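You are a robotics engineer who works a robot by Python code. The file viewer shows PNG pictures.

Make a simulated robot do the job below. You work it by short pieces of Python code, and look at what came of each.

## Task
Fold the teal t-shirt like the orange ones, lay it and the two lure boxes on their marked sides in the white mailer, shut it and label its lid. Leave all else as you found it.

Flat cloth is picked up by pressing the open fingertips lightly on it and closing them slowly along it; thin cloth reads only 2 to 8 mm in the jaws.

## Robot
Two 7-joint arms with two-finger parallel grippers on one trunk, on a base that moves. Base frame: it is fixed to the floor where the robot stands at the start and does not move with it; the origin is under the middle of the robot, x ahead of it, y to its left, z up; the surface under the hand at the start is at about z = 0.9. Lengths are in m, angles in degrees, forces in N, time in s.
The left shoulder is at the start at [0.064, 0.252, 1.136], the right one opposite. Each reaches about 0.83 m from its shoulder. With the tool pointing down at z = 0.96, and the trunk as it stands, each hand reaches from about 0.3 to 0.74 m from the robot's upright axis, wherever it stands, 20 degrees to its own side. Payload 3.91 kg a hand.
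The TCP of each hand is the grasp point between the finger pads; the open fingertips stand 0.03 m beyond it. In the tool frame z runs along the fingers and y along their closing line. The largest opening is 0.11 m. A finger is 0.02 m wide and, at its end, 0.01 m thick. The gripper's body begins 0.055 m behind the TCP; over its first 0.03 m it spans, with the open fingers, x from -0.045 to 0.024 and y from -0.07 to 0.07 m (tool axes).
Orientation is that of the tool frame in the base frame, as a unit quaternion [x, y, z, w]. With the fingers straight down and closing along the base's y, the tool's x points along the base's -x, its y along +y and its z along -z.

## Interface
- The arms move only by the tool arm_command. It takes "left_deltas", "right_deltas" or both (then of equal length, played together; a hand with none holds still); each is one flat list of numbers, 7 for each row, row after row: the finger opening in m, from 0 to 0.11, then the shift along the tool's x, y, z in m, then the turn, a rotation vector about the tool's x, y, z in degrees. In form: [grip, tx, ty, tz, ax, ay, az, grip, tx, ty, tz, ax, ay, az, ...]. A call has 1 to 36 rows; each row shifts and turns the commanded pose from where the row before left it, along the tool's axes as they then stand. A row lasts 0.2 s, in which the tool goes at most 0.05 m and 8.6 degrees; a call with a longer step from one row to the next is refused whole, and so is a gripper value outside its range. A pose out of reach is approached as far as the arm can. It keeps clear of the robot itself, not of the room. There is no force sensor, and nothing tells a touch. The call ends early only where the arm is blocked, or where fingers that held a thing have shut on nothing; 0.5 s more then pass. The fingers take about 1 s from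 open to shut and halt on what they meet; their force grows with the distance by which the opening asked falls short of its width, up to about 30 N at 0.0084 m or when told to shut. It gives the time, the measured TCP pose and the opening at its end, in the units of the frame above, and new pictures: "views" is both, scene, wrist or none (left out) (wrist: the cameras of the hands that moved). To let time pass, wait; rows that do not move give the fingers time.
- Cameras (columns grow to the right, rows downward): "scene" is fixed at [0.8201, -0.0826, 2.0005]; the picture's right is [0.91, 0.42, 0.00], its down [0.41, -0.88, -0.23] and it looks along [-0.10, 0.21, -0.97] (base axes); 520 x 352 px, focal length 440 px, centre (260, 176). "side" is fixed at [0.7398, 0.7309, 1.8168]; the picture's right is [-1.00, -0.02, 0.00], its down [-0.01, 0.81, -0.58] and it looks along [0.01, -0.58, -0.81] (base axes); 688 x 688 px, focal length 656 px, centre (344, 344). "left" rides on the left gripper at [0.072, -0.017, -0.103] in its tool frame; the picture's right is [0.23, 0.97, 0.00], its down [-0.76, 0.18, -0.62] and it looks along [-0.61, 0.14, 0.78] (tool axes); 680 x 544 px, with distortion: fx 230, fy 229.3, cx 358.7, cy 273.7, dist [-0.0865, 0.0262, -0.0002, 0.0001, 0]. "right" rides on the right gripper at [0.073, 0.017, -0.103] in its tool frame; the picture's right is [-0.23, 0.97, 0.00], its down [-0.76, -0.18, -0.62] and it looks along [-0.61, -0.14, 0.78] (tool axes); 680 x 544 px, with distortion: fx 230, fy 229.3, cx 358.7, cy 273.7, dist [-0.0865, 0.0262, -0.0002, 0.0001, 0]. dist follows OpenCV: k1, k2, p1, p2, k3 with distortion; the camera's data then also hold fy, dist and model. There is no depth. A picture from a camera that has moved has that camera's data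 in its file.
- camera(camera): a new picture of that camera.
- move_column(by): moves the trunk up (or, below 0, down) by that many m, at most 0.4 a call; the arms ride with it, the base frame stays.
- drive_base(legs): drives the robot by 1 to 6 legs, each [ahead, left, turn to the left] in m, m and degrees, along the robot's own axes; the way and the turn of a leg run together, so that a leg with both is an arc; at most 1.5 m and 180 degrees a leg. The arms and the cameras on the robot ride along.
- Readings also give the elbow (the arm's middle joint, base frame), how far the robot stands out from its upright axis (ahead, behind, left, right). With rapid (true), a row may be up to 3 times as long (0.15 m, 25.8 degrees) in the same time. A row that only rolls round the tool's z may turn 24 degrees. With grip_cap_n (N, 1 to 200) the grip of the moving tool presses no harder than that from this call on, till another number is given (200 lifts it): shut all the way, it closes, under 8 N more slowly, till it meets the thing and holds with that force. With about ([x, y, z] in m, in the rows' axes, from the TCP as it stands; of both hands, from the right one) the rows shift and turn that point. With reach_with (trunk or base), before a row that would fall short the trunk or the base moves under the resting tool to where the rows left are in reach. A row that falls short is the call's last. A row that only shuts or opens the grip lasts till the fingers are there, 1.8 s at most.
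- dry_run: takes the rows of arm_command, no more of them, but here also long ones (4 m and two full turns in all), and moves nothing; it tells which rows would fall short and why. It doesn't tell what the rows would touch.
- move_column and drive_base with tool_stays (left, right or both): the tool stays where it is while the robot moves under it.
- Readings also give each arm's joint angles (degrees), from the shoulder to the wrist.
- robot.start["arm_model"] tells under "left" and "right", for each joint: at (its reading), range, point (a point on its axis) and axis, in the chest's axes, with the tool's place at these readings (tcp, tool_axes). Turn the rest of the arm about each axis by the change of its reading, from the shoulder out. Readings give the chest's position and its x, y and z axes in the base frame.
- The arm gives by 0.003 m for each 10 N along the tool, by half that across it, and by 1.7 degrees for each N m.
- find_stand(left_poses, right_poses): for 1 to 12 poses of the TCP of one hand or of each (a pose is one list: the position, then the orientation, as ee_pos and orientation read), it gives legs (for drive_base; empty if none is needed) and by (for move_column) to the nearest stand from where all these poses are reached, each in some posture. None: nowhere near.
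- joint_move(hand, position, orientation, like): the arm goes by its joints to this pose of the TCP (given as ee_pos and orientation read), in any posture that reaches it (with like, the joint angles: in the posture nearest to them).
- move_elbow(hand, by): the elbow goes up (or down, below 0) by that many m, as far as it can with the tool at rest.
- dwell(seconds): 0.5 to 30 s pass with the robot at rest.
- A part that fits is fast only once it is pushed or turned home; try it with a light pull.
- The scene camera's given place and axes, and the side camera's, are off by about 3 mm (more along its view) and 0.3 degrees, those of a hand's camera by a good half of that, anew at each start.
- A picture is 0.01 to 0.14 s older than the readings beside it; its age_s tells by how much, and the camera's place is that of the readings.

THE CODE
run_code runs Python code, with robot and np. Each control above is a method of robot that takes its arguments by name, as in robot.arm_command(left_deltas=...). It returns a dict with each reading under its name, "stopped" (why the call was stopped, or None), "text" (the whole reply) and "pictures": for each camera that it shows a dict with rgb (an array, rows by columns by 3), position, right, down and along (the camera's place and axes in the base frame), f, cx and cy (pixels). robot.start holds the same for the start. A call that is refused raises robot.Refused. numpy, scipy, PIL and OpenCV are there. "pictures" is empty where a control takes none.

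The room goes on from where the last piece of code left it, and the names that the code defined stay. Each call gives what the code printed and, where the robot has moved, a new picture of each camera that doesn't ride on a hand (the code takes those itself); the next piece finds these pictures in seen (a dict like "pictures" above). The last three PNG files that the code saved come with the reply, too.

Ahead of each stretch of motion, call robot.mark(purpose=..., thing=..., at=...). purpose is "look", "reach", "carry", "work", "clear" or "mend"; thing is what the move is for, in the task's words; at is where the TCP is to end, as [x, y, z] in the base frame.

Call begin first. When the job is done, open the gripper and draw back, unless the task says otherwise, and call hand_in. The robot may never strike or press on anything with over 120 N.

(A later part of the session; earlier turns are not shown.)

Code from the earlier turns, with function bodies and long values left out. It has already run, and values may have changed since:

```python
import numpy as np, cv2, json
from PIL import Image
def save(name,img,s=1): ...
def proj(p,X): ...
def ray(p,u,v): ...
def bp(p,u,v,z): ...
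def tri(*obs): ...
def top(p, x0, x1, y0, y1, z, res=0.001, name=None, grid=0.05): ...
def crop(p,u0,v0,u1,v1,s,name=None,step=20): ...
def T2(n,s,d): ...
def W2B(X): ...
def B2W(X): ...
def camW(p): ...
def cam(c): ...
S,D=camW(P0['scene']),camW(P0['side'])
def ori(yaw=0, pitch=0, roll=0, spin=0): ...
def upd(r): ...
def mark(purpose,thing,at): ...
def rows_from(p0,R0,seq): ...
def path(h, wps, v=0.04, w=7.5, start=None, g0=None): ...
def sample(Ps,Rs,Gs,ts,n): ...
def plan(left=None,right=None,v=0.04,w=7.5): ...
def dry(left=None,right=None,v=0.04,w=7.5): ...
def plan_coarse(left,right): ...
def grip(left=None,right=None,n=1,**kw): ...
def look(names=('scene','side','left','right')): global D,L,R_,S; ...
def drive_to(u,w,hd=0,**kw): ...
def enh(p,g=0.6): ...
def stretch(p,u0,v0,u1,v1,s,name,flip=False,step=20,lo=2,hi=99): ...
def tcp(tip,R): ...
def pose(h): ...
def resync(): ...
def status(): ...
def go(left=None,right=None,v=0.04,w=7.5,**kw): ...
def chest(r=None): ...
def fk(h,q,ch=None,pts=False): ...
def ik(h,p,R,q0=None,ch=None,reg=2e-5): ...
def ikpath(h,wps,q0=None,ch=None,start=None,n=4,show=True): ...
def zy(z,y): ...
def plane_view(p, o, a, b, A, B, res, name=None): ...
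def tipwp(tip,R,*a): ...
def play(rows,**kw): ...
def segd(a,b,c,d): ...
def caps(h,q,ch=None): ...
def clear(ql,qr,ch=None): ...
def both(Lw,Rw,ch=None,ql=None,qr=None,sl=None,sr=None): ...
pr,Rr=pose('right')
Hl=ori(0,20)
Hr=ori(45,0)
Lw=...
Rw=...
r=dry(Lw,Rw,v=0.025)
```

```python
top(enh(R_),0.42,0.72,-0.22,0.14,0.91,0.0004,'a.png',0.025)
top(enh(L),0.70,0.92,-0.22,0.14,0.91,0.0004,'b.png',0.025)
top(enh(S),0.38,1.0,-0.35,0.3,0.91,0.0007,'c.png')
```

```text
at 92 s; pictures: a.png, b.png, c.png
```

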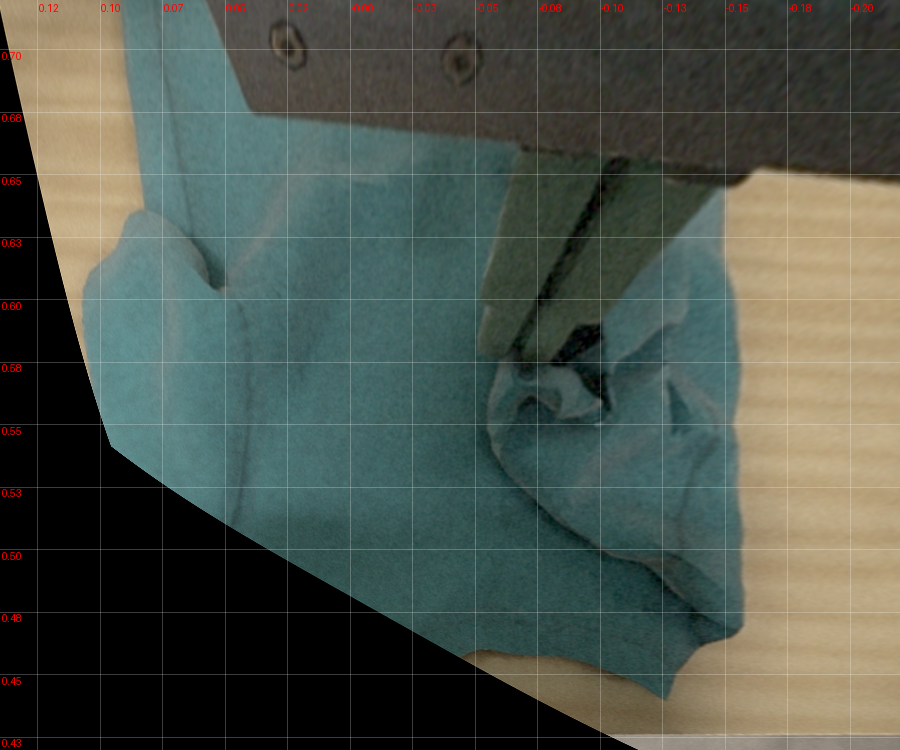

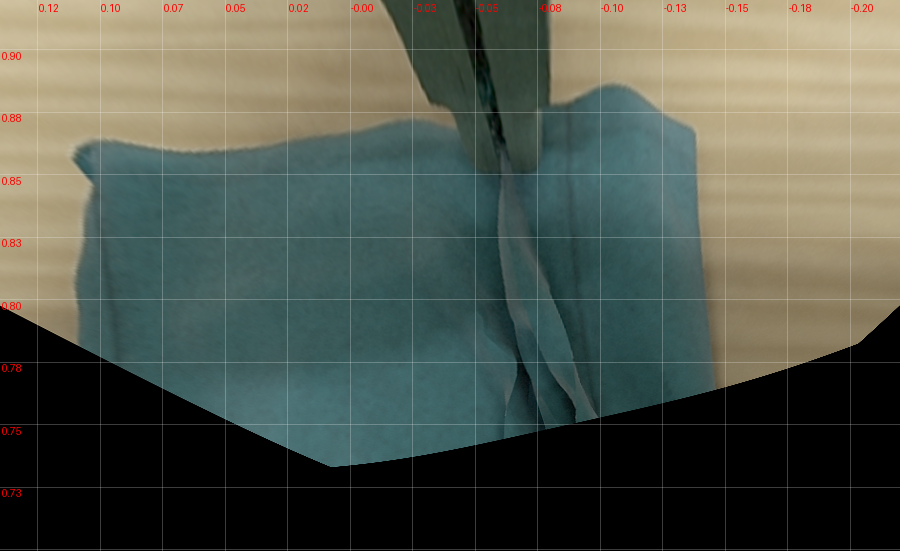

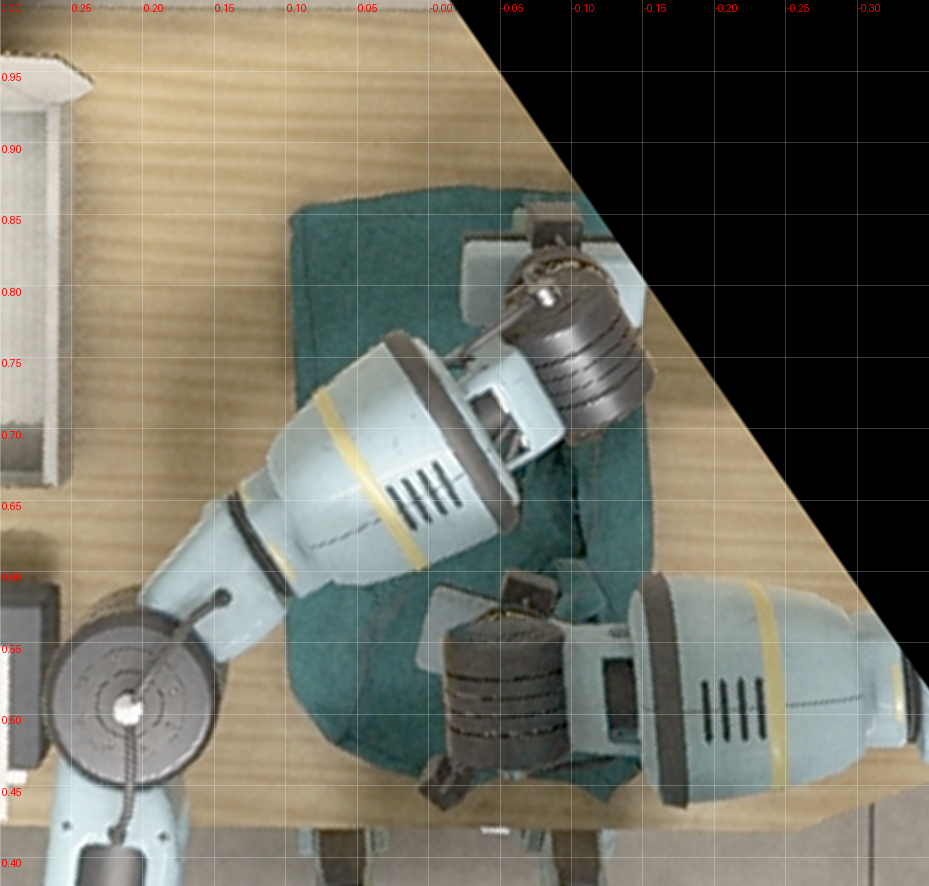

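```python
pl,Rl=pose('left'); pr,Rr=pose('right')
Hr=ori(10,32); Hl=ori(-35,0)
Lw=[(pl+[0,0.005,0.04],Rl,0.022),([0.76,0.10,1.03],ori(-15,10),0.035),tipwp([0.618,0.10,0.985],Hl,0.04)]
Rw=[(pr+[0,0,0.04],Rr,0.022),([0.63,-0.07,1.03],ori(-5,12),0.035),tipwp([0.84,0.09,0.985],Hr,0.04)]
Lw2=[tipwp([0.618,0.10,0.905],Hl),tipwp([0.58,0.155,0.93],ori(-20,0)),tipwp([0.575,0.03,1.01],ori(0,0)),tipwp([0.575,-0.085,0.93],ori(15,0))]
Rw2=[tipwp([0.84,0.09,0.907],Hr),tipwp([0.845,0.09,0.93],Hr),tipwp([0.845,0.04,0.96],Hr),tipwp([0.845,-0.012,0.92],Hr)]
both(Lw+Lw2,Rw+Rw2)
```

```text
left [ 0.84  -0.059  0.99 ] [119.   2. -88.  60.  74. -82.  58.] err 0.000 0.0 elb [0.59 0.18 1.15]
right [ 0.576 -0.054  1.   ] [129.  11. -93. 106. -76.  93. -71.] err 0.000 0.0 elb [ 0.58 -0.34  1.2 ]
   clearance 0.015
left [0.76 0.1  1.03] [122.  32. -84.  91.  88. -92.  44.] err 0.000 0.0 elb [0.55 0.35 1.17]
right [ 0.63 -0.07  1.03] [132.  17. -92. 109. -88.  89. -84.] err 0.000 0.0 elb [ 0.57 -0.37  1.22]
   clearance 0.045
left [0.618 0.1   1.015] [122.  40. -84. 117.  98. -97.  43.] err 0.000 0.0 elb [0.53 0.39 1.16]
right [0.824 0.087 1.01 ] [ 124.  -14.  -96.   51. -106.   70. -121.] err 0.000 0.0 elb [ 0.56 -0.19  1.17]
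   clearance -0.007
left [0.618 0.1   0.935] [115.  40. -90. 118.  88. -90.  43.] err 0.000 0.0 elb [0.52 0.39 1.13]
right [0.824 0.087 0.932] [ 117.  -14. -100.   50. -111.   65. -117.] err 0.000 0.0 elb [ 0.57 -0.19  1.13]
   clearance -0.009
left [0.58  0.155 0.96 ] [117.  52. -88. 129.  92. -92.  56.] err 0.000 0.0 elb [0.48 0.45 1.14]
right [0.829 0.087 0.955] [ 119.  -15.  -99.   49. -110.   66. -120.] err 0.000 0.0 elb [ 0.56 -0.19  1.14]
   clearance 0.056
left [0.575 0.03  1.04 ] [126.  29. -82. 119. 103. -97.  92.] err 0.000 0.0 elb [0.55 0.33 1.19]
right [0.829 0.037 0.985] [ 123.   -4.  -98.   63. -109.   69. -117.] err 0.000 0.0 elb [ 0.58 -0.25  1.17]
   clearance 0.015
left [ 0.575 -0.085  0.96 ] [119.   9. -90. 106.  92. -90. 112.] err 0.000 0.0 elb [0.58 0.22 1.15]
right [ 0.829 -0.015  0.945] [ 120.    5. -101.   73. -113.   65. -114.] err 0.000 0.0 elb [ 0.58 -0.3   1.15]
   clearance -0.006
at 92 s; pictures: none, as the robot has not moved
```

```python
Hr=ori(5,28); Hl=ori(-25,20)
Lw=[(pl+[0,0.005,0.04],Rl,0.022),([0.75,0.12,1.03],ori(-15,18),0.035),tipwp([0.618,0.10,0.985],Hl,0.04)]
Rw=[(pr+[0,0,0.04],Rr,0.022),([0.62,-0.085,1.03],ori(-5,10),0.035),tipwp([0.84,0.09,0.985],Hr,0.04)]
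Lw2=[tipwp([0.618,0.10,0.905],Hl),tipwp([0.585,0.15,0.93],ori(-20,12)),tipwp([0.575,0.03,1.01],ori(-10,16)),tipwp([0.575,-0.085,0.93],ori(0,20,-8))]
Rw2=[tipwp([0.84,0.09,0.907],Hr),tipwp([0.845,0.09,0.93],Hr),tipwp([0.845,0.04,0.96],ori(5,22)),tipwp([0.845,-0.012,0.92],ori(5,15))]
both(Lw+Lw2,Rw+Rw2); r=dry(Lw,Rw)
```

```text
left [ 0.84  -0.059  0.99 ] [119.   2. -88.  60.  74. -82.  58.] err 0.000 0.0 elb [0.59 0.18 1.15]
right [ 0.576 -0.054  1.   ] [129.  11. -93. 106. -76.  93. -71.] err 0.000 0.0 elb [ 0.58 -0.34  1.2 ]
   clearance 0.015
left [0.75 0.12 1.03] [122.  40. -84. 101.  83. -86.  47.] err 0.000 0.0 elb [0.53 0.39 1.16]
right [ 0.62  -0.085  1.03 ] [132.  20. -91. 112. -86.  89. -84.] err 0.000 0.0 elb [ 0.56 -0.39  1.22]
   clearance 0.055
left [0.609 0.104 1.013] [122.  49. -84. 133.  82. -85.  60.] err 0.000 0.0 elb [0.49 0.43 1.16]
right [0.826 0.089 1.011] [ 124.  -19.  -96.   41. -102.   74. -123.] err 0.000 0.0 elb [ 0.55 -0.17  1.17]
   clearance 0.056
left [0.609 0.104 0.933] [113.  50. -91. 134.  68. -79.  61.] err 0.000 0.0 elb [0.49 0.43 1.12]
right [0.826 0.089 0.933] [ 117.  -19. -100.   41. -107.   68. -120.] err 0.000 0.0 elb [ 0.56 -0.17  1.13]
   clearance 0.059
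left [0.579 0.152 0.959] [117.  57. -88. 137.  81. -85.  60.] err 0.000 0.0 elb [0.46 0.46 1.14]
right [0.831 0.089 0.956] [ 119.  -20.  -98.   39. -105.   70. -122.] err 0.000 0.0 elb [ 0.55 -0.16  1.14]
   clearance 0.091
left [0.567 0.031 1.039] [127.  31. -82. 131.  89. -94.  90.] err 0.000 0.0 elb [0.55 0.35 1.19]
right [0.834 0.039 0.988] [ 123.  -11.  -96.   46.  -99.   75. -126.] err 0.000 0.0 elb [ 0.57 -0.21  1.17]
   clearance 0.051
left [ 0.565 -0.081  0.958] [119.  12. -92. 123.  69. -88. 111.] err 0.000 0.0 elb [0.58 0.24 1.15]
right [ 0.837 -0.013  0.949] [ 119.   -5.  -97.   48.  -95.   77. -130.] err 0.000 0.0 elb [ 0.58 -0.24  1.15]
   clearance 0.050
16 rows: right hand would fall short: row 16 (row 16: the arm would meet the robot's body; short by 0.02 m and 1.0 degrees; no clear posture reaches the last pose from here; it does with the base 0.1 m ahead and 0.0 to the left and the trunk moved by -0.15; with reach_with the robot looks for a place from which the rows are in reach)
at 92 s; pictures: scene, side
```

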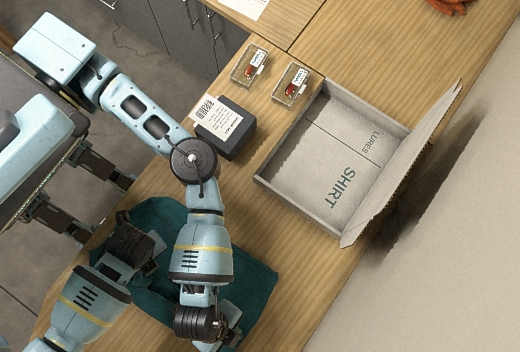

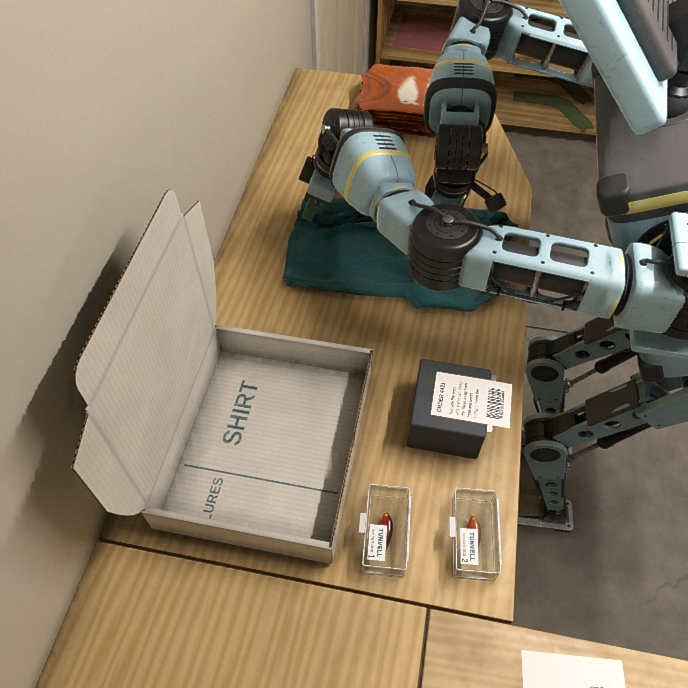

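```python
Hr=ori(18,34); Hl=ori(-35,22)
Lw=[(pl+[0,0.005,0.04],Rl,0.022),([0.75,0.12,1.03],ori(-15,18),0.035),tipwp([0.618,0.10,0.985],Hl,0.04)]
Rw=[(pr+[0,0,0.04],Rr,0.022),([0.62,-0.085,1.03],ori(-5,10),0.035),tipwp([0.84,0.088,0.985],Hr,0.04)]
Lw2=[tipwp([0.618,0.10,0.905],Hl),tipwp([0.585,0.15,0.93],ori(-20,12)),tipwp([0.575,0.03,1.01],ori(-10,16)),tipwp([0.575,-0.085,0.93],ori(0,20,-8))]
Rw2=[tipwp([0.84,0.088,0.907],Hr),tipwp([0.845,0.088,0.93],Hr),tipwp([0.845,0.04,0.96],ori(10,26)),tipwp([0.845,-0.012,0.92],ori(5,18))]
both(Lw+Lw2,Rw+Rw2); r=dry(Lw+Lw2,Rw+Rw2)
```

```text
left [ 0.84  -0.059  0.99 ] [119.   2. -88.  60.  74. -82.  58.] err 0.000 0.0 elb [0.59 0.18 1.15]
right [ 0.576 -0.054  1.   ] [129.  11. -93. 106. -76.  93. -71.] err 0.000 0.0 elb [ 0.58 -0.34  1.2 ]
   clearance 0.015
left [0.75 0.12 1.03] [122.  40. -84. 101.  83. -86.  47.] err 0.000 0.0 elb [0.53 0.39 1.16]
right [ 0.62  -0.085  1.03 ] [132.  20. -91. 112. -86.  89. -84.] err 0.000 0.0 elb [ 0.56 -0.39  1.22]
   clearance 0.055
left [0.609 0.106 1.013] [121.  52. -84. 134.  82. -80.  48.] err 0.000 0.0 elb [0.48 0.45 1.16]
right [0.824 0.083 1.01 ] [ 124.   -9.  -96.   57. -107.   66. -126.] err 0.000 0.0 elb [ 0.57 -0.22  1.17]
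   clearance 0.066
left [0.609 0.106 0.933] [112.  53. -91. 134.  68. -74.  49.] err 0.000 0.0 elb [0.48 0.45 1.12]
right [0.824 0.083 0.932] [ 117.  -10. -100.   57. -113.   61. -122.] err 0.000 0.0 elb [ 0.57 -0.22  1.13]
   clearance 0.066
left [0.579 0.152 0.959] [117.  57. -88. 137.  81. -85.  60.] err 0.000 0.0 elb [0.46 0.46 1.14]
right [0.829 0.083 0.955] [ 119.  -10.  -99.   56. -111.   62. -124.] err 0.000 0.0 elb [ 0.57 -0.22  1.14]
   clearance 0.098
left [0.567 0.031 1.039] [126.  31. -82. 131.  89. -95.  90.] err 0.000 0.0 elb [0.55 0.35 1.19]
right [0.832 0.038 0.987] [ 123.   -7.  -96.   54. -102.   72. -125.] err 0.000 0.0 elb [ 0.58 -0.23  1.17]
   clearance 0.058
left [ 0.565 -0.081  0.958] [118.  12. -92. 123.  69. -88. 111.] err 0.000 0.0 elb [0.58 0.24 1.14]
right [ 0.836 -0.013  0.949] [ 120.   -3.  -97.   53.  -98.   75. -127.] err 0.000 0.0 elb [ 0.58 -0.26  1.15]
   clearance 0.054
28 rows: every row is in reach
at 92 s; pictures: scene, side
```

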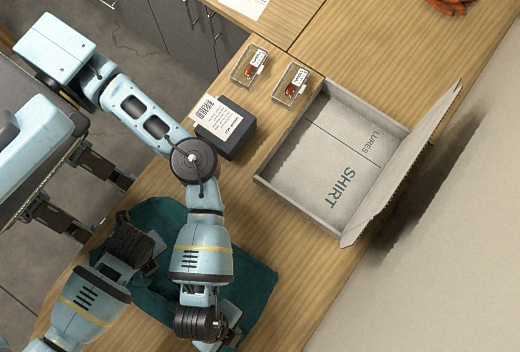

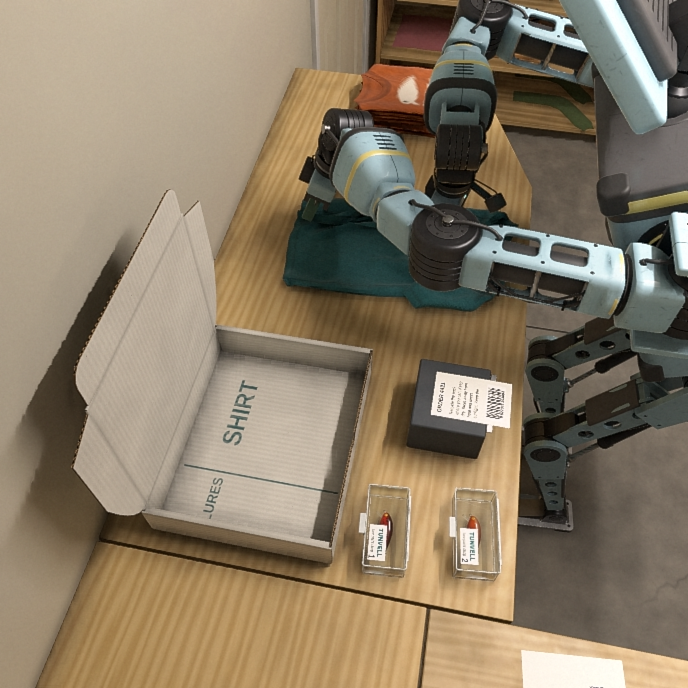

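```python
mark('clear','teal t-shirt',pr+[0,0,0.04])
go([(pl+[0,0.002,-0.004],Rl)],[(pr+[0,0.004,-0.01],Rr)])
grip(left=0.02,right=0.02)
Lw[0]=(pl+[0,0.012,0.04],Rl,0.022); Rw[0]=(pr+[0,0.014,0.04],Rr,0.022)
mark('reach','teal t-shirt',Lw[-1][0])
go(Lw,Rw,v=0.035); status()
look(); R7,L7=R_,L
top(enh(L),0.45,0.72,-0.1,0.2,0.912,0.0003,'a.png',0.025)
top(enh(R_),0.68,0.92,-0.16,0.16,0.907,0.0003,'b.png',0.025)
Image.fromarray(np.vstack([enh(L)['rgb'][0:340][::-1,::-1],enh(R_)['rgb'][0:340][::-1,::-1]])).resize((1360,1360)).save('c.png')
```

```text
left [0.6086 0.1054 1.0124] err [-0.1 -1.1 -0.4] 0.5deg z [ 0.31 -0.21 -0.93] y [0.57 0.82 0.01] grip 0.0382 q [120.2, 51.8, -82.7, 133.7, 81.9, -81.3, 48.1] elb [0.48 0.44 1.15]
right [0.824  0.0827 1.0111] err [-0.1 -0.1  1.2] 0.3deg z [ 0.53  0.17 -0.83] y [-0.31  0.95 -0.  ] grip 0.0395 q [124.0, -9.5, -95.6, 57.4, -107.6, 66.4, -125.7] elb [ 0.57 -0.22  1.17]
t 97.4 base [ 0.186 -0.05 ] -0.1 chest [ 0.233 -0.051  1.145] [-0.4, 0.115] stopped: None
at 97 s; pictures: scene, side, a.png, b.png, c.png
```

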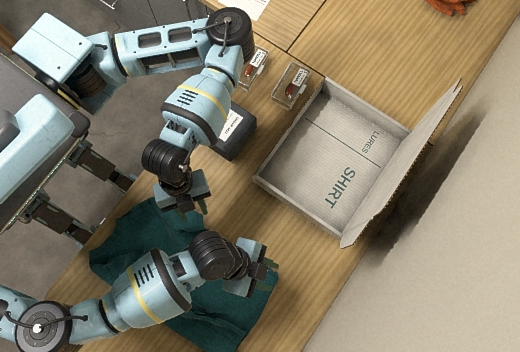

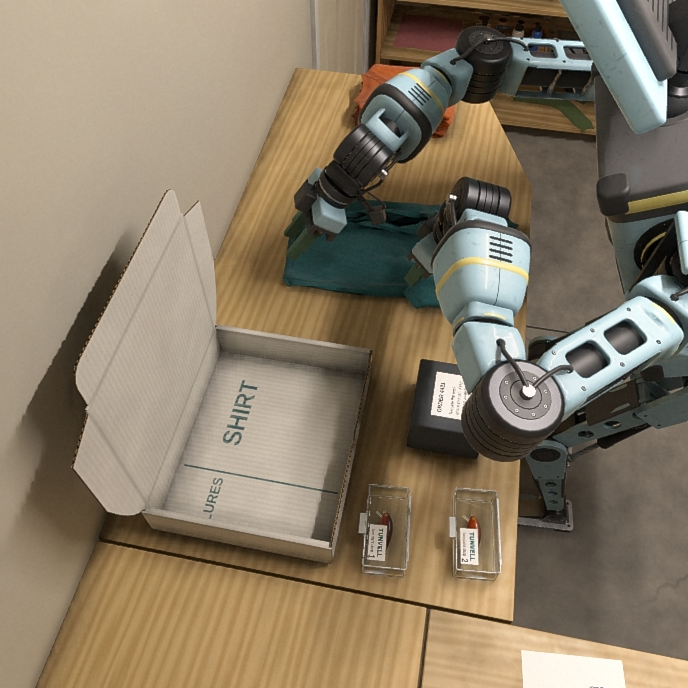

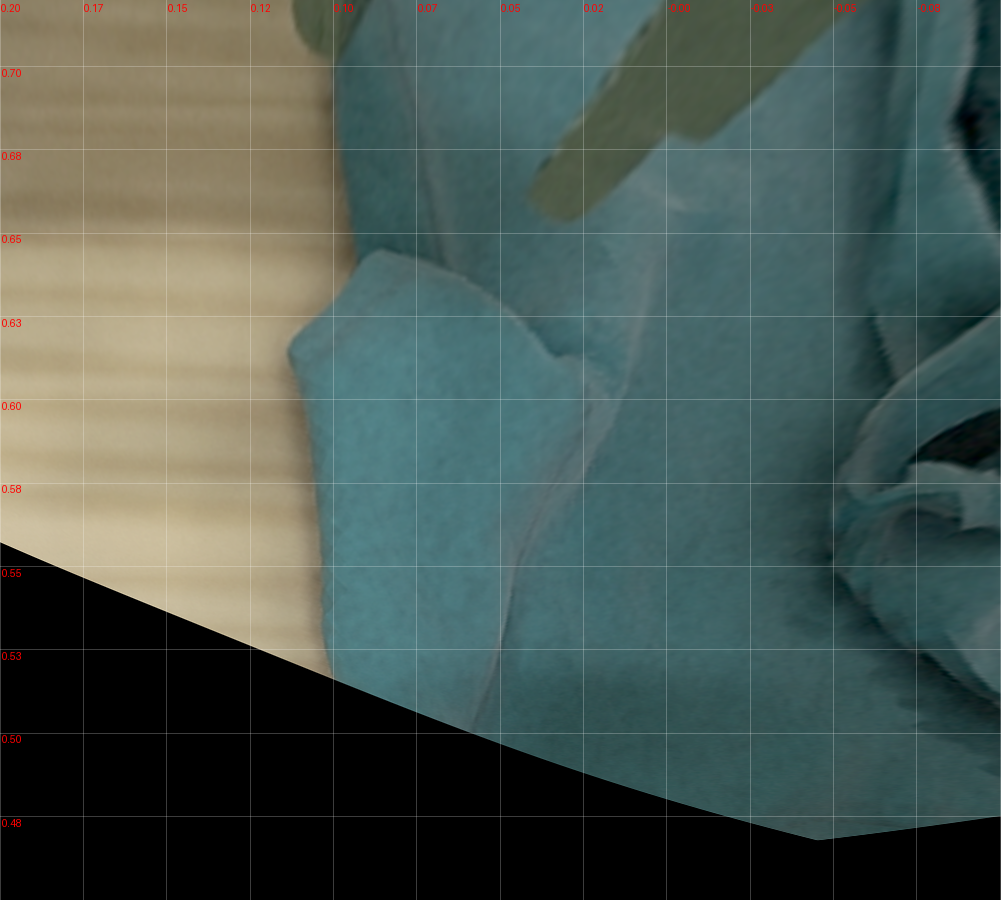

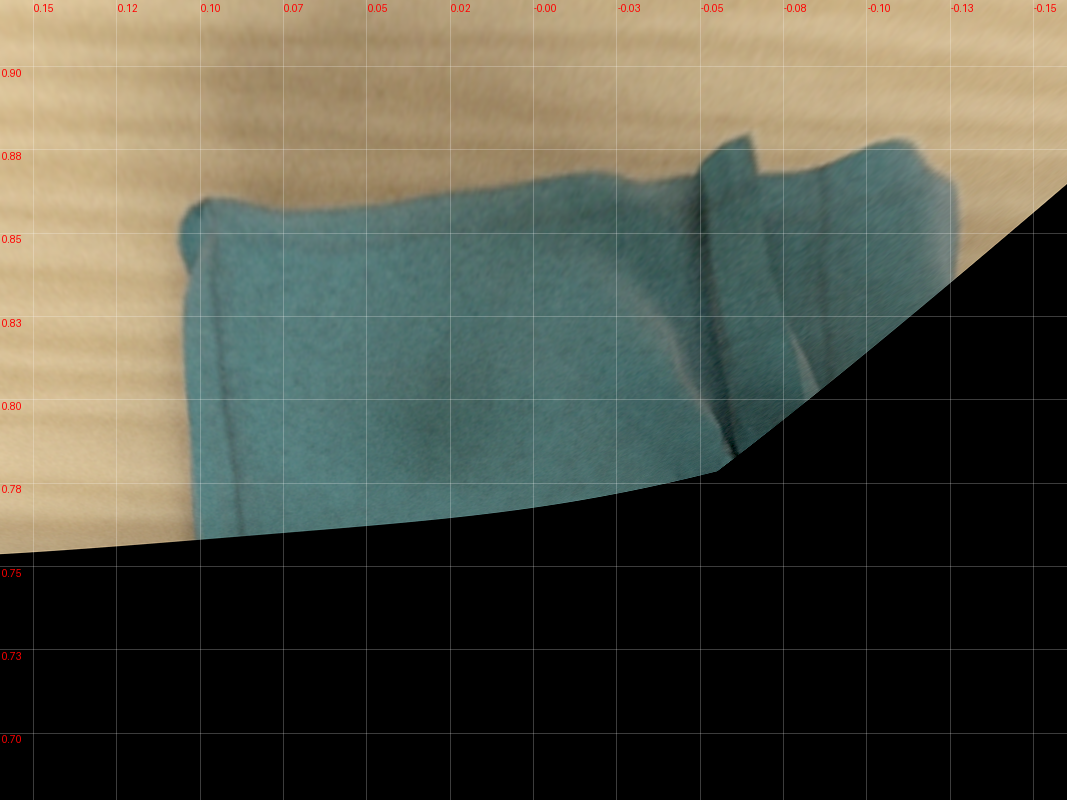

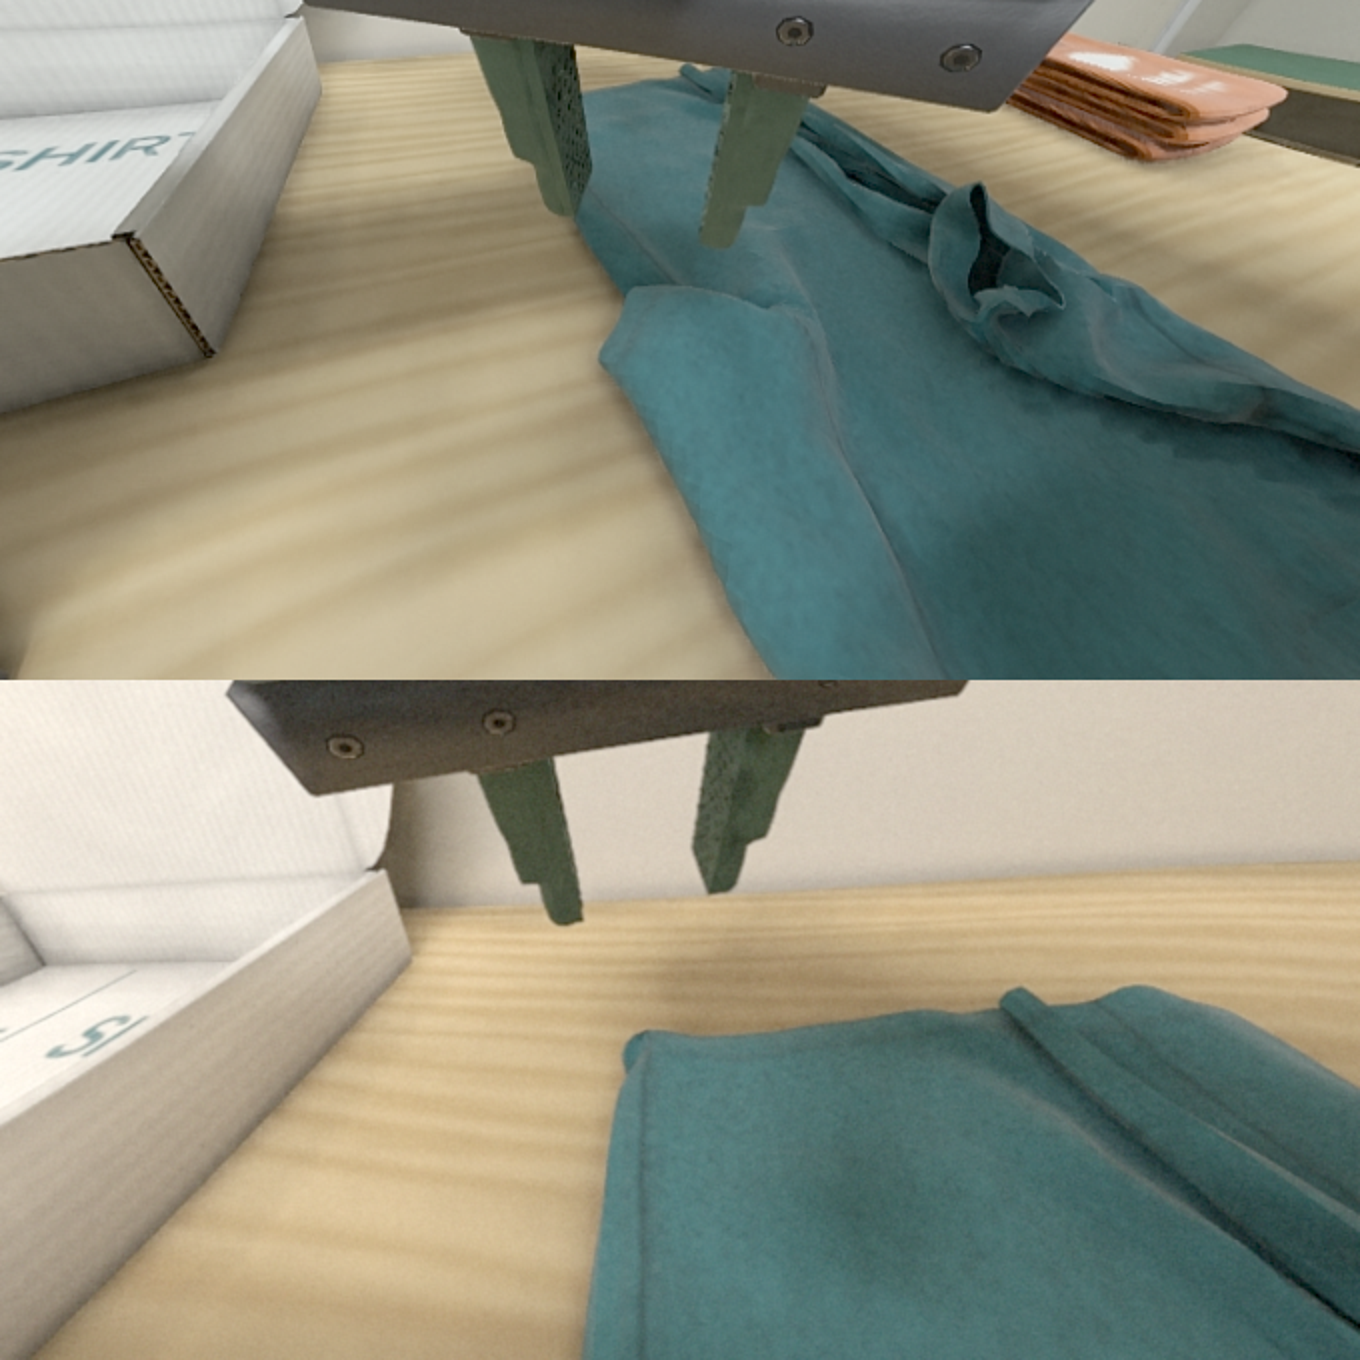

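```python
Hl=ori(-22,22)
Lw=[tipwp([0.614,0.098,0.935],Hl,0.04),tipwp([0.614,0.098,0.905],Hl,0.04,0.02)]
Rw=[tipwp([0.843,0.094,0.936],Hr,0.04),tipwp([0.843,0.094,0.906],Hr,0.04,0.02)]
def pair(name):
    look(['left','right'])
    Image.fromarray(np.vstack([enh(L)['rgb'][100:340,170:550][::-1,::-1],enh(R_)['rgb'][100:340,170:550][::-1,::-1]])).resize((950,1200)).save(name)
r=dry(Lw,Rw,v=0.03)
if 'every row' in r['text']:
    mark('reach','teal t-shirt',Lw[-1][0])
    go(Lw,Rw,v=0.03); status(); pair('a.png')
    grip(left=0,right=0,n=2); status(); pair('b.png')
```

```text
4 rows: every row is in reach
left [0.6042 0.1025 0.9376] err [0.6 0.3 4.8] 0.7deg z [ 0.36 -0.15 -0.92] y [ 0.37  0.93 -0.  ] grip 0.0408 q [112.4, 49.6, -90.2, 136.3, 64.7, -80.1, 66.8] elb [0.49 0.44 1.12]
right [0.8264 0.0894 0.9318] err [-0.6  0.6  0.9] 0.2deg z [ 0.53  0.17 -0.83] y [-0.31  0.95 -0.  ] grip 0.0395 q [116.8, -11.5, -100.2, 54.4, -112.4, 60.2, -123.3] elb [ 0.57 -0.21  1.13]
t 98.8 base [ 0.186 -0.05 ] -0.1 chest [ 0.233 -0.05   1.145] [-0.4, 0.115] stopped: None
left [0.6034 0.1002 0.9377] err [-0.2 -2.   4.9] 0.4deg z [ 0.35 -0.15 -0.92] y [ 0.38  0.93 -0.  ] grip 0.0038 q [112.4, 49.2, -90.1, 136.2, 65.0, -80.2, 66.8] elb [0.49 0.43 1.12]
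right [0.8262 0.0892 0.932 ] err [-0.9  0.4  1.1] 0.3deg z [ 0.54  0.17 -0.83] y [-0.31  0.95 -0.  ] grip 0.003 q [116.8, -11.5, -100.3, 54.4, -112.5, 60.2, -123.2] elb [ 0.57 -0.21  1.13]
t 109.6 base [ 0.186 -0.05 ] -0.1 chest [ 0.233 -0.051  1.145] [-0.4, 0.115] stopped: None
at 110 s; pictures: scene, side, a.png, b.png
```

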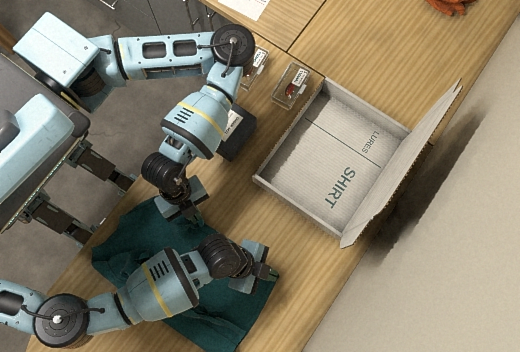

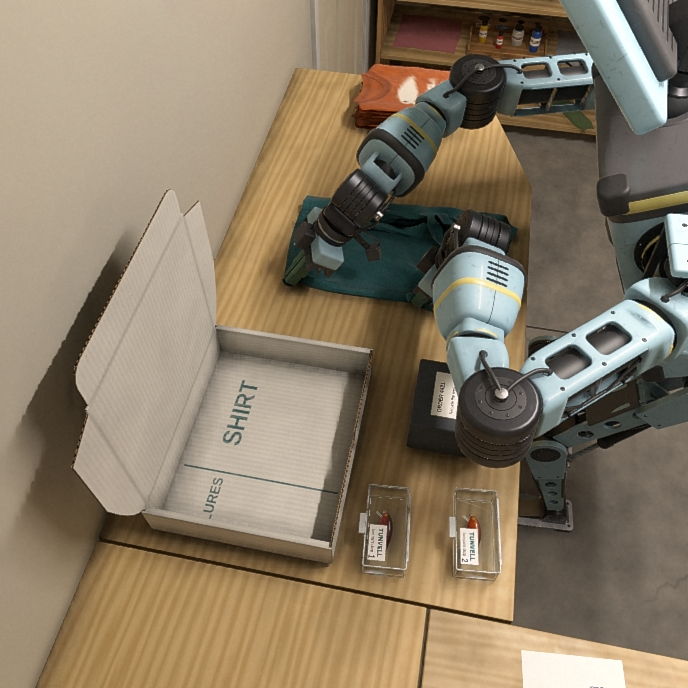

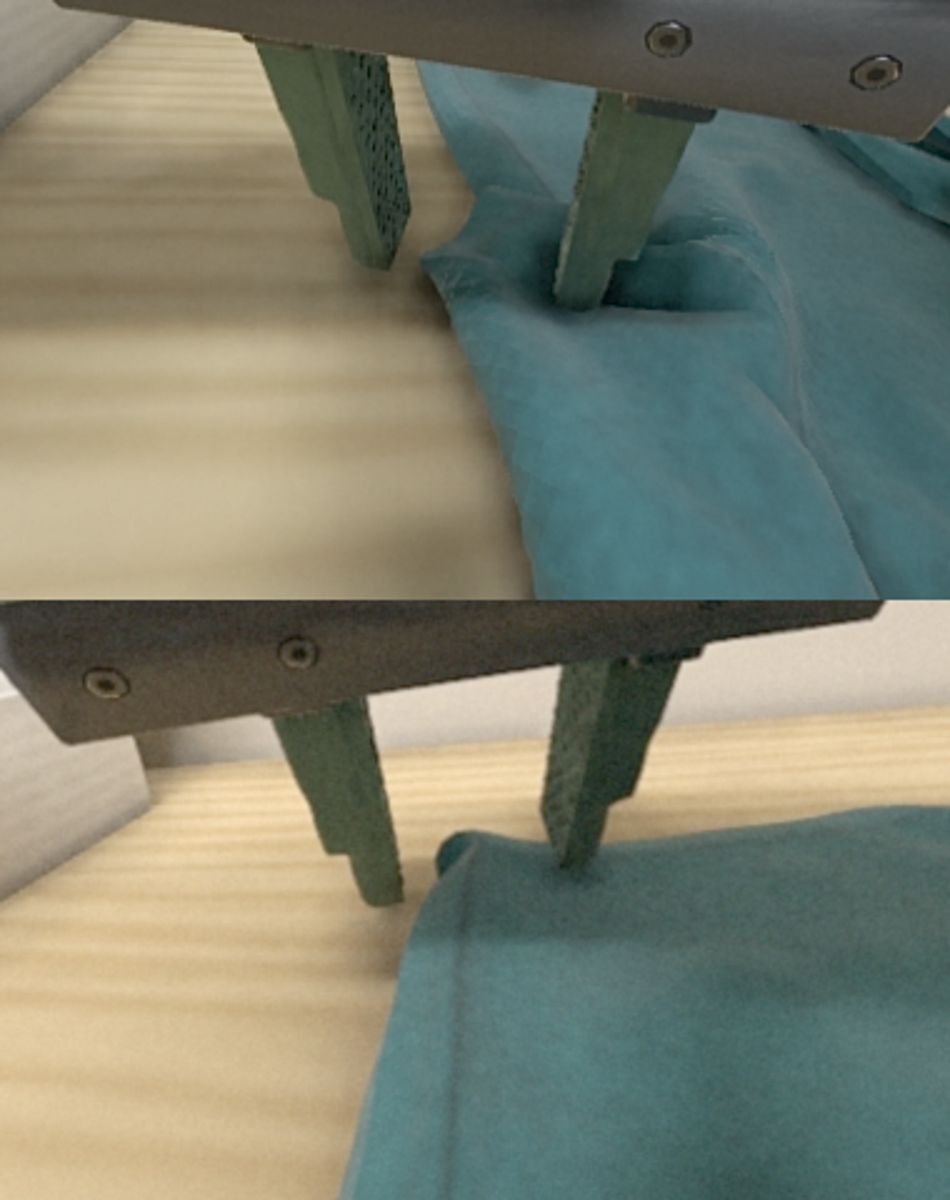

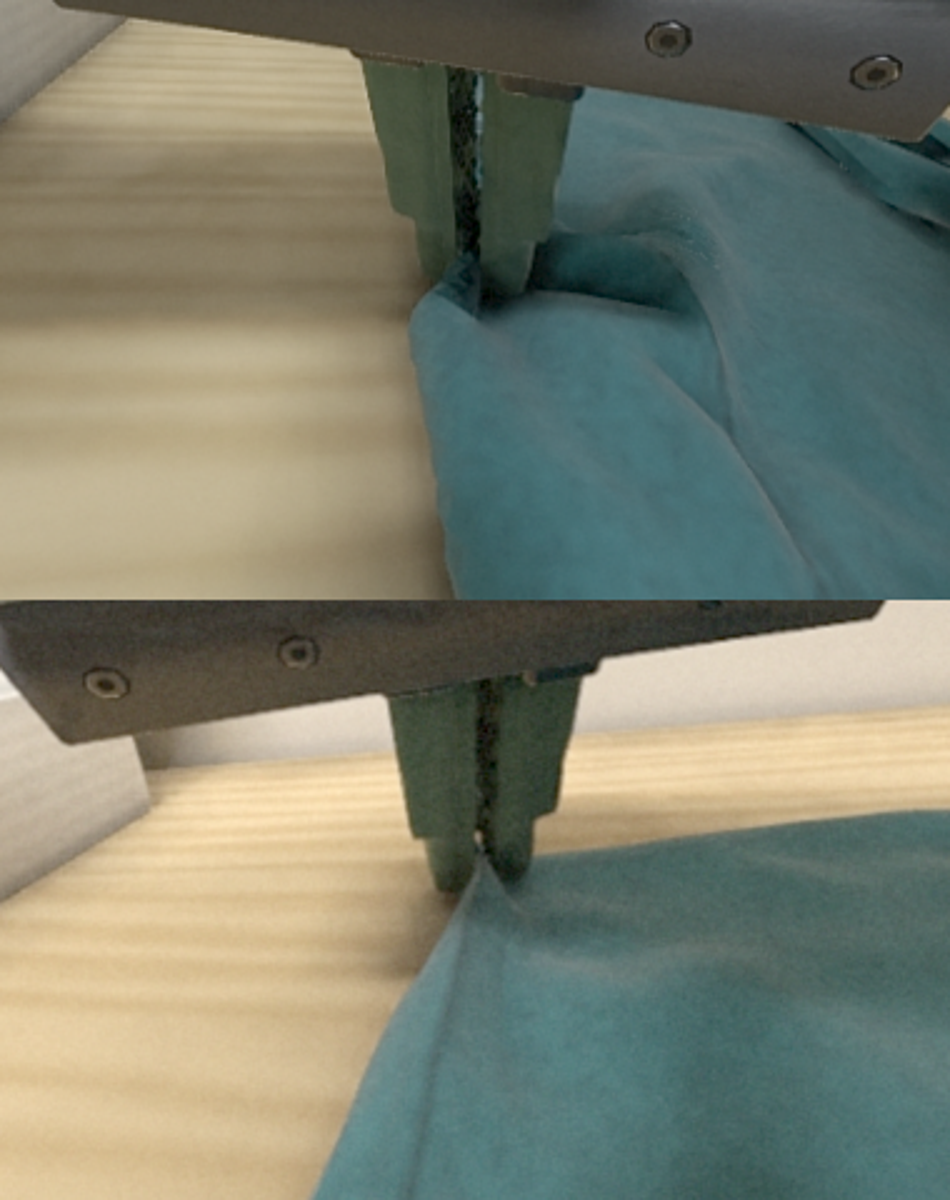

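```python
Lw=[tipwp([0.598,0.118,0.94],ori(-20,16)),tipwp([0.582,0.088,0.98],ori(-15,16)),tipwp([0.578,0.025,0.992],ori(-10,16))]
Rw=[tipwp([0.846,0.092,0.93],Hr),tipwp([0.85,0.072,0.952],ori(14,30)),tipwp([0.85,0.04,0.958],ori(10,26))]
r=dry(Lw,Rw,v=0.025)
if 'every row' in r['text']:
    mark('work','teal t-shirt',[0.57,-0.07,0.955])
    go(Lw,Rw,v=0.025); status(); look()
    Image.fromarray(np.vstack([enh(L)['rgb'][0:340][::-1,::-1],enh(R_)['rgb'][0:340][::-1,::-1]])).resize((1360,1360)).save('c.png')
    crop(enh(D),270,170,540,330,5,'a.png')
```

```text
7 rows: every row is in reach
left [0.5697 0.0256 1.0199] err [-0.1 -0.8 -0.9] 0.6deg z [ 0.27 -0.04 -0.96] y [0.18 0.98 0.01] grip 0.0038 q [124.1, 29.4, -83.4, 130.8, 85.4, -94.5, 90.8] elb [0.55 0.34 1.18]
right [0.8367 0.0387 0.9859] err [-0.4  1.   0.9] 0.1deg z [ 0.43  0.07 -0.9 ] y [-0.17  0.98 -0.  ] grip 0.003 q [122.0, -8.1, -95.4, 52.3, -103.0, 72.1, -126.5] elb [ 0.58 -0.23  1.16]
t 112.0 base [ 0.186 -0.05 ] -0.1 chest [ 0.233 -0.05   1.145] [-0.4, 0.115] stopped: None
at 112 s; pictures: scene, side, c.png, a.png
```

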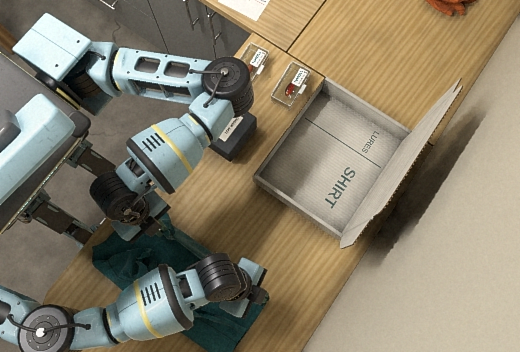

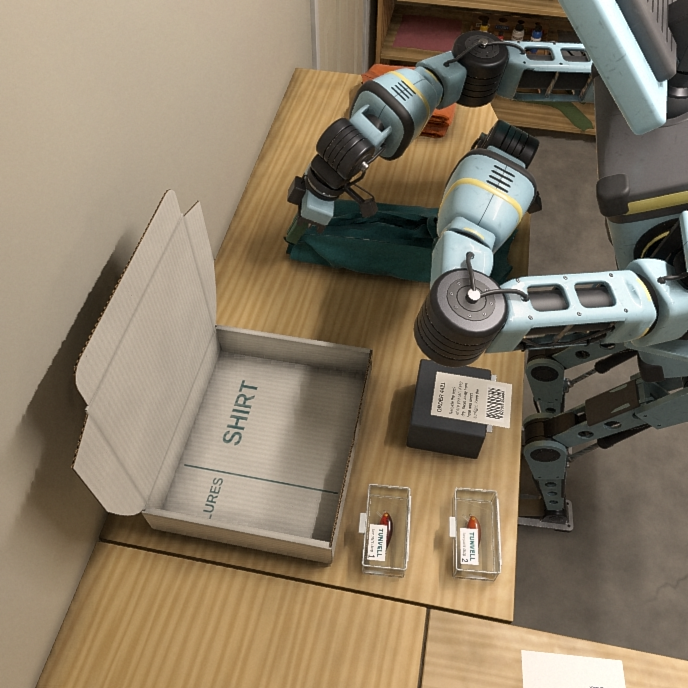

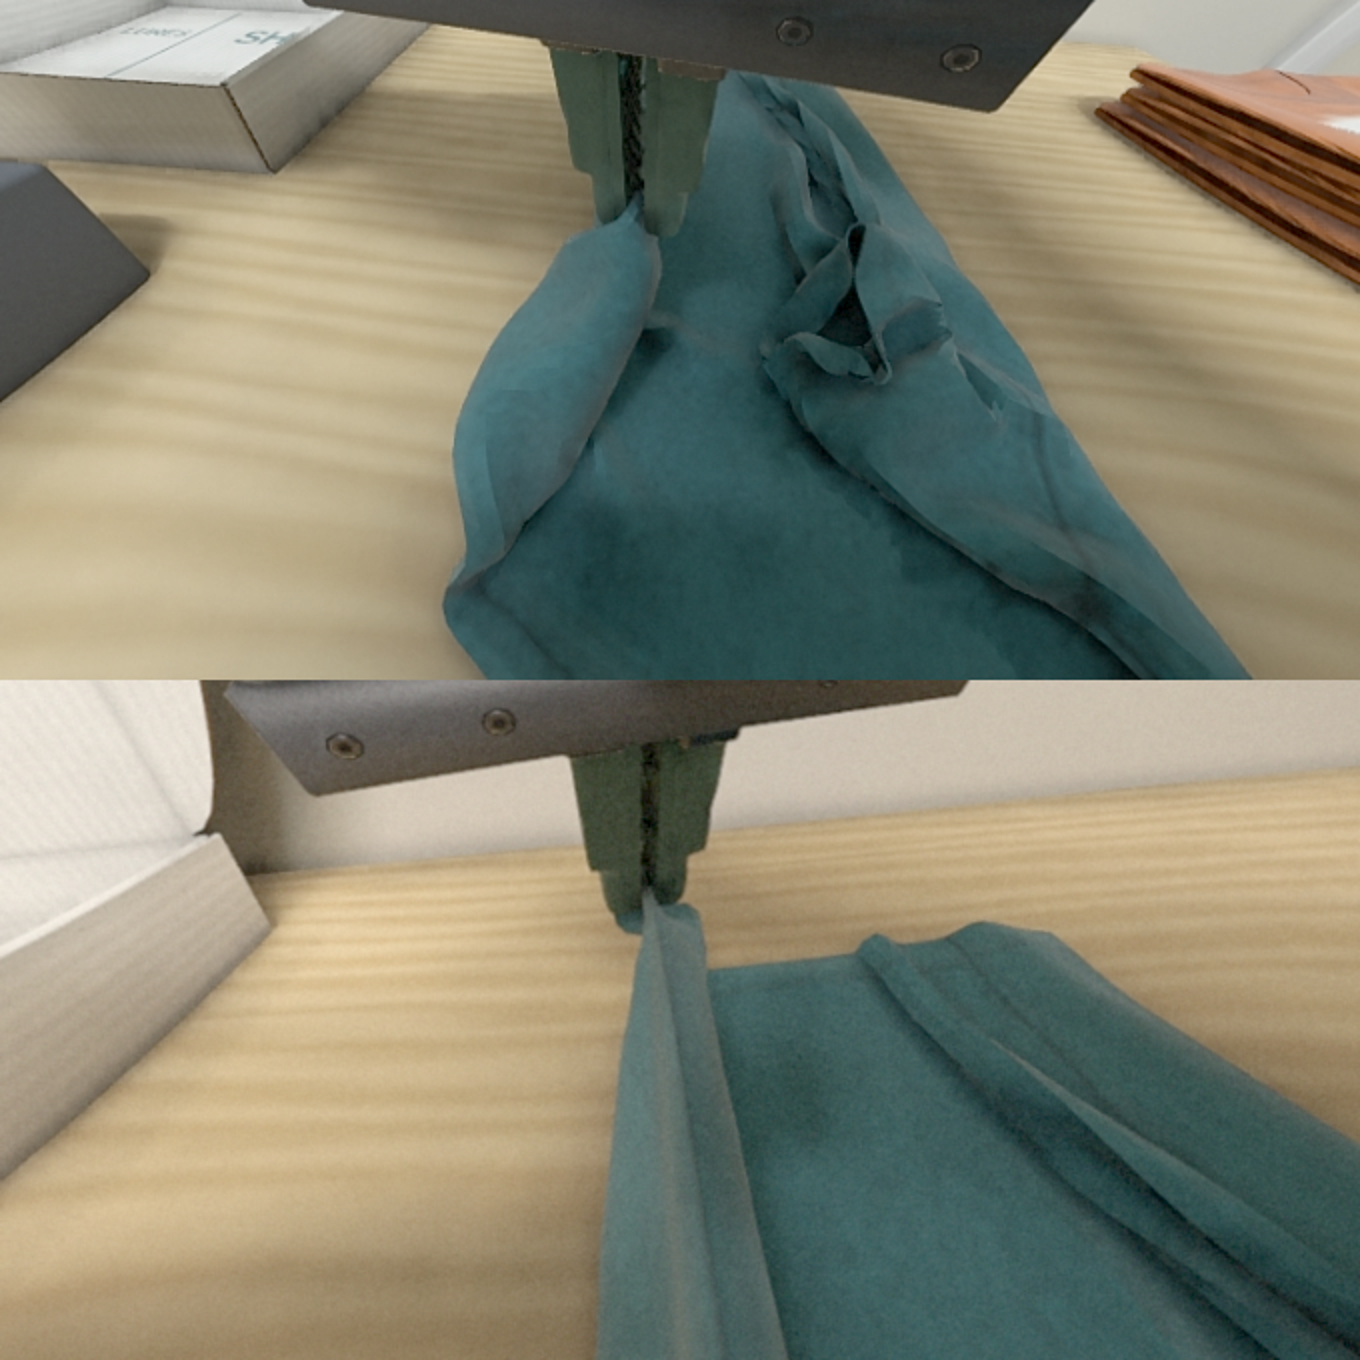

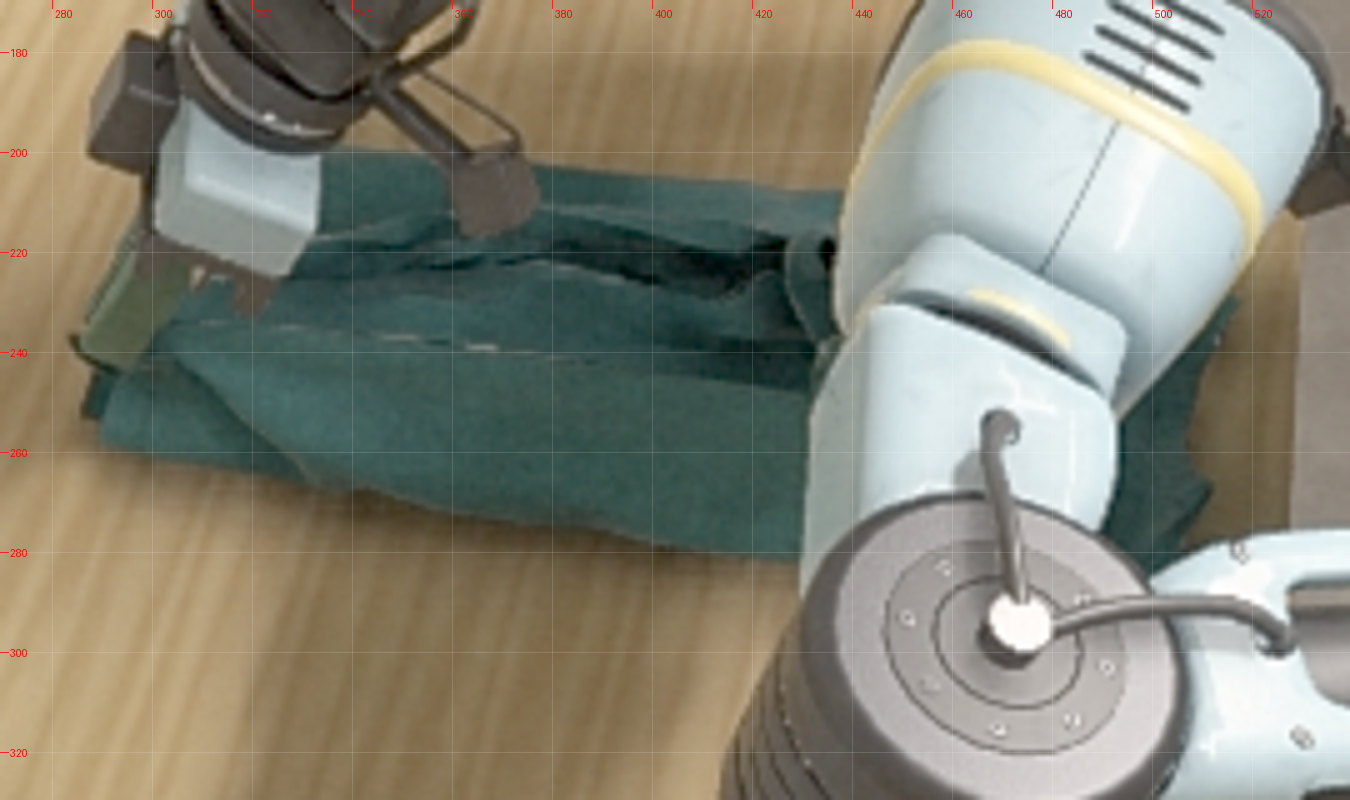

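```python
Lw=[tipwp([0.574,-0.03,0.988],ori(-5,18,-4)),tipwp([0.572,-0.078,0.955],ori(0,20,-8))]
Rw=[tipwp([0.85,0.012,0.947],ori(8,22)),tipwp([0.85,-0.008,0.924],ori(5,18))]
r=dry(Lw,Rw,v=0.025)
if 'every row' in r['text']:
    go(Lw,Rw,v=0.022); status(); look()
    Image.fromarray(np.vstack([enh(L)['rgb'][0:340][::-1,::-1],enh(R_)['rgb'][0:340][::-1,::-1]])).resize((1360,1360)).save('c.png')
    top(enh(D),0.38,1.0,-0.3,0.2,0.91,0.0007,'a.png',0.025)
    top(enh(L),0.42,0.72,-0.22,0.14,0.912,0.0004,'b.png',0.025)
```

```text
5 rows: every row is in reach
left [ 0.5622 -0.0746  0.9811] err [ 0.4 -0.8 -1.8] 0.6deg z [ 0.34 -0.13 -0.93] y [ 0.05  0.99 -0.12] grip 0.0038 q [120.2, 13.1, -88.7, 124.6, 72.2, -90.2, 110.4] elb [0.58 0.25 1.16]
right [ 0.8406 -0.0076  0.9534] err [-0.2  1.2  0.9] 0.6deg z [ 0.32  0.03 -0.95] y [-0.09  1.   -0.  ] grip 0.003 q [119.1, -4.5, -95.4, 50.9, -99.4, 75.5, -127.9] elb [ 0.58 -0.25  1.15]
t 114.6 base [ 0.186 -0.05 ] -0.1 chest [ 0.233 -0.05   1.145] [-0.4, 0.115] stopped: None
at 115 s; pictures: scene, side, c.png, a.png, b.png
```

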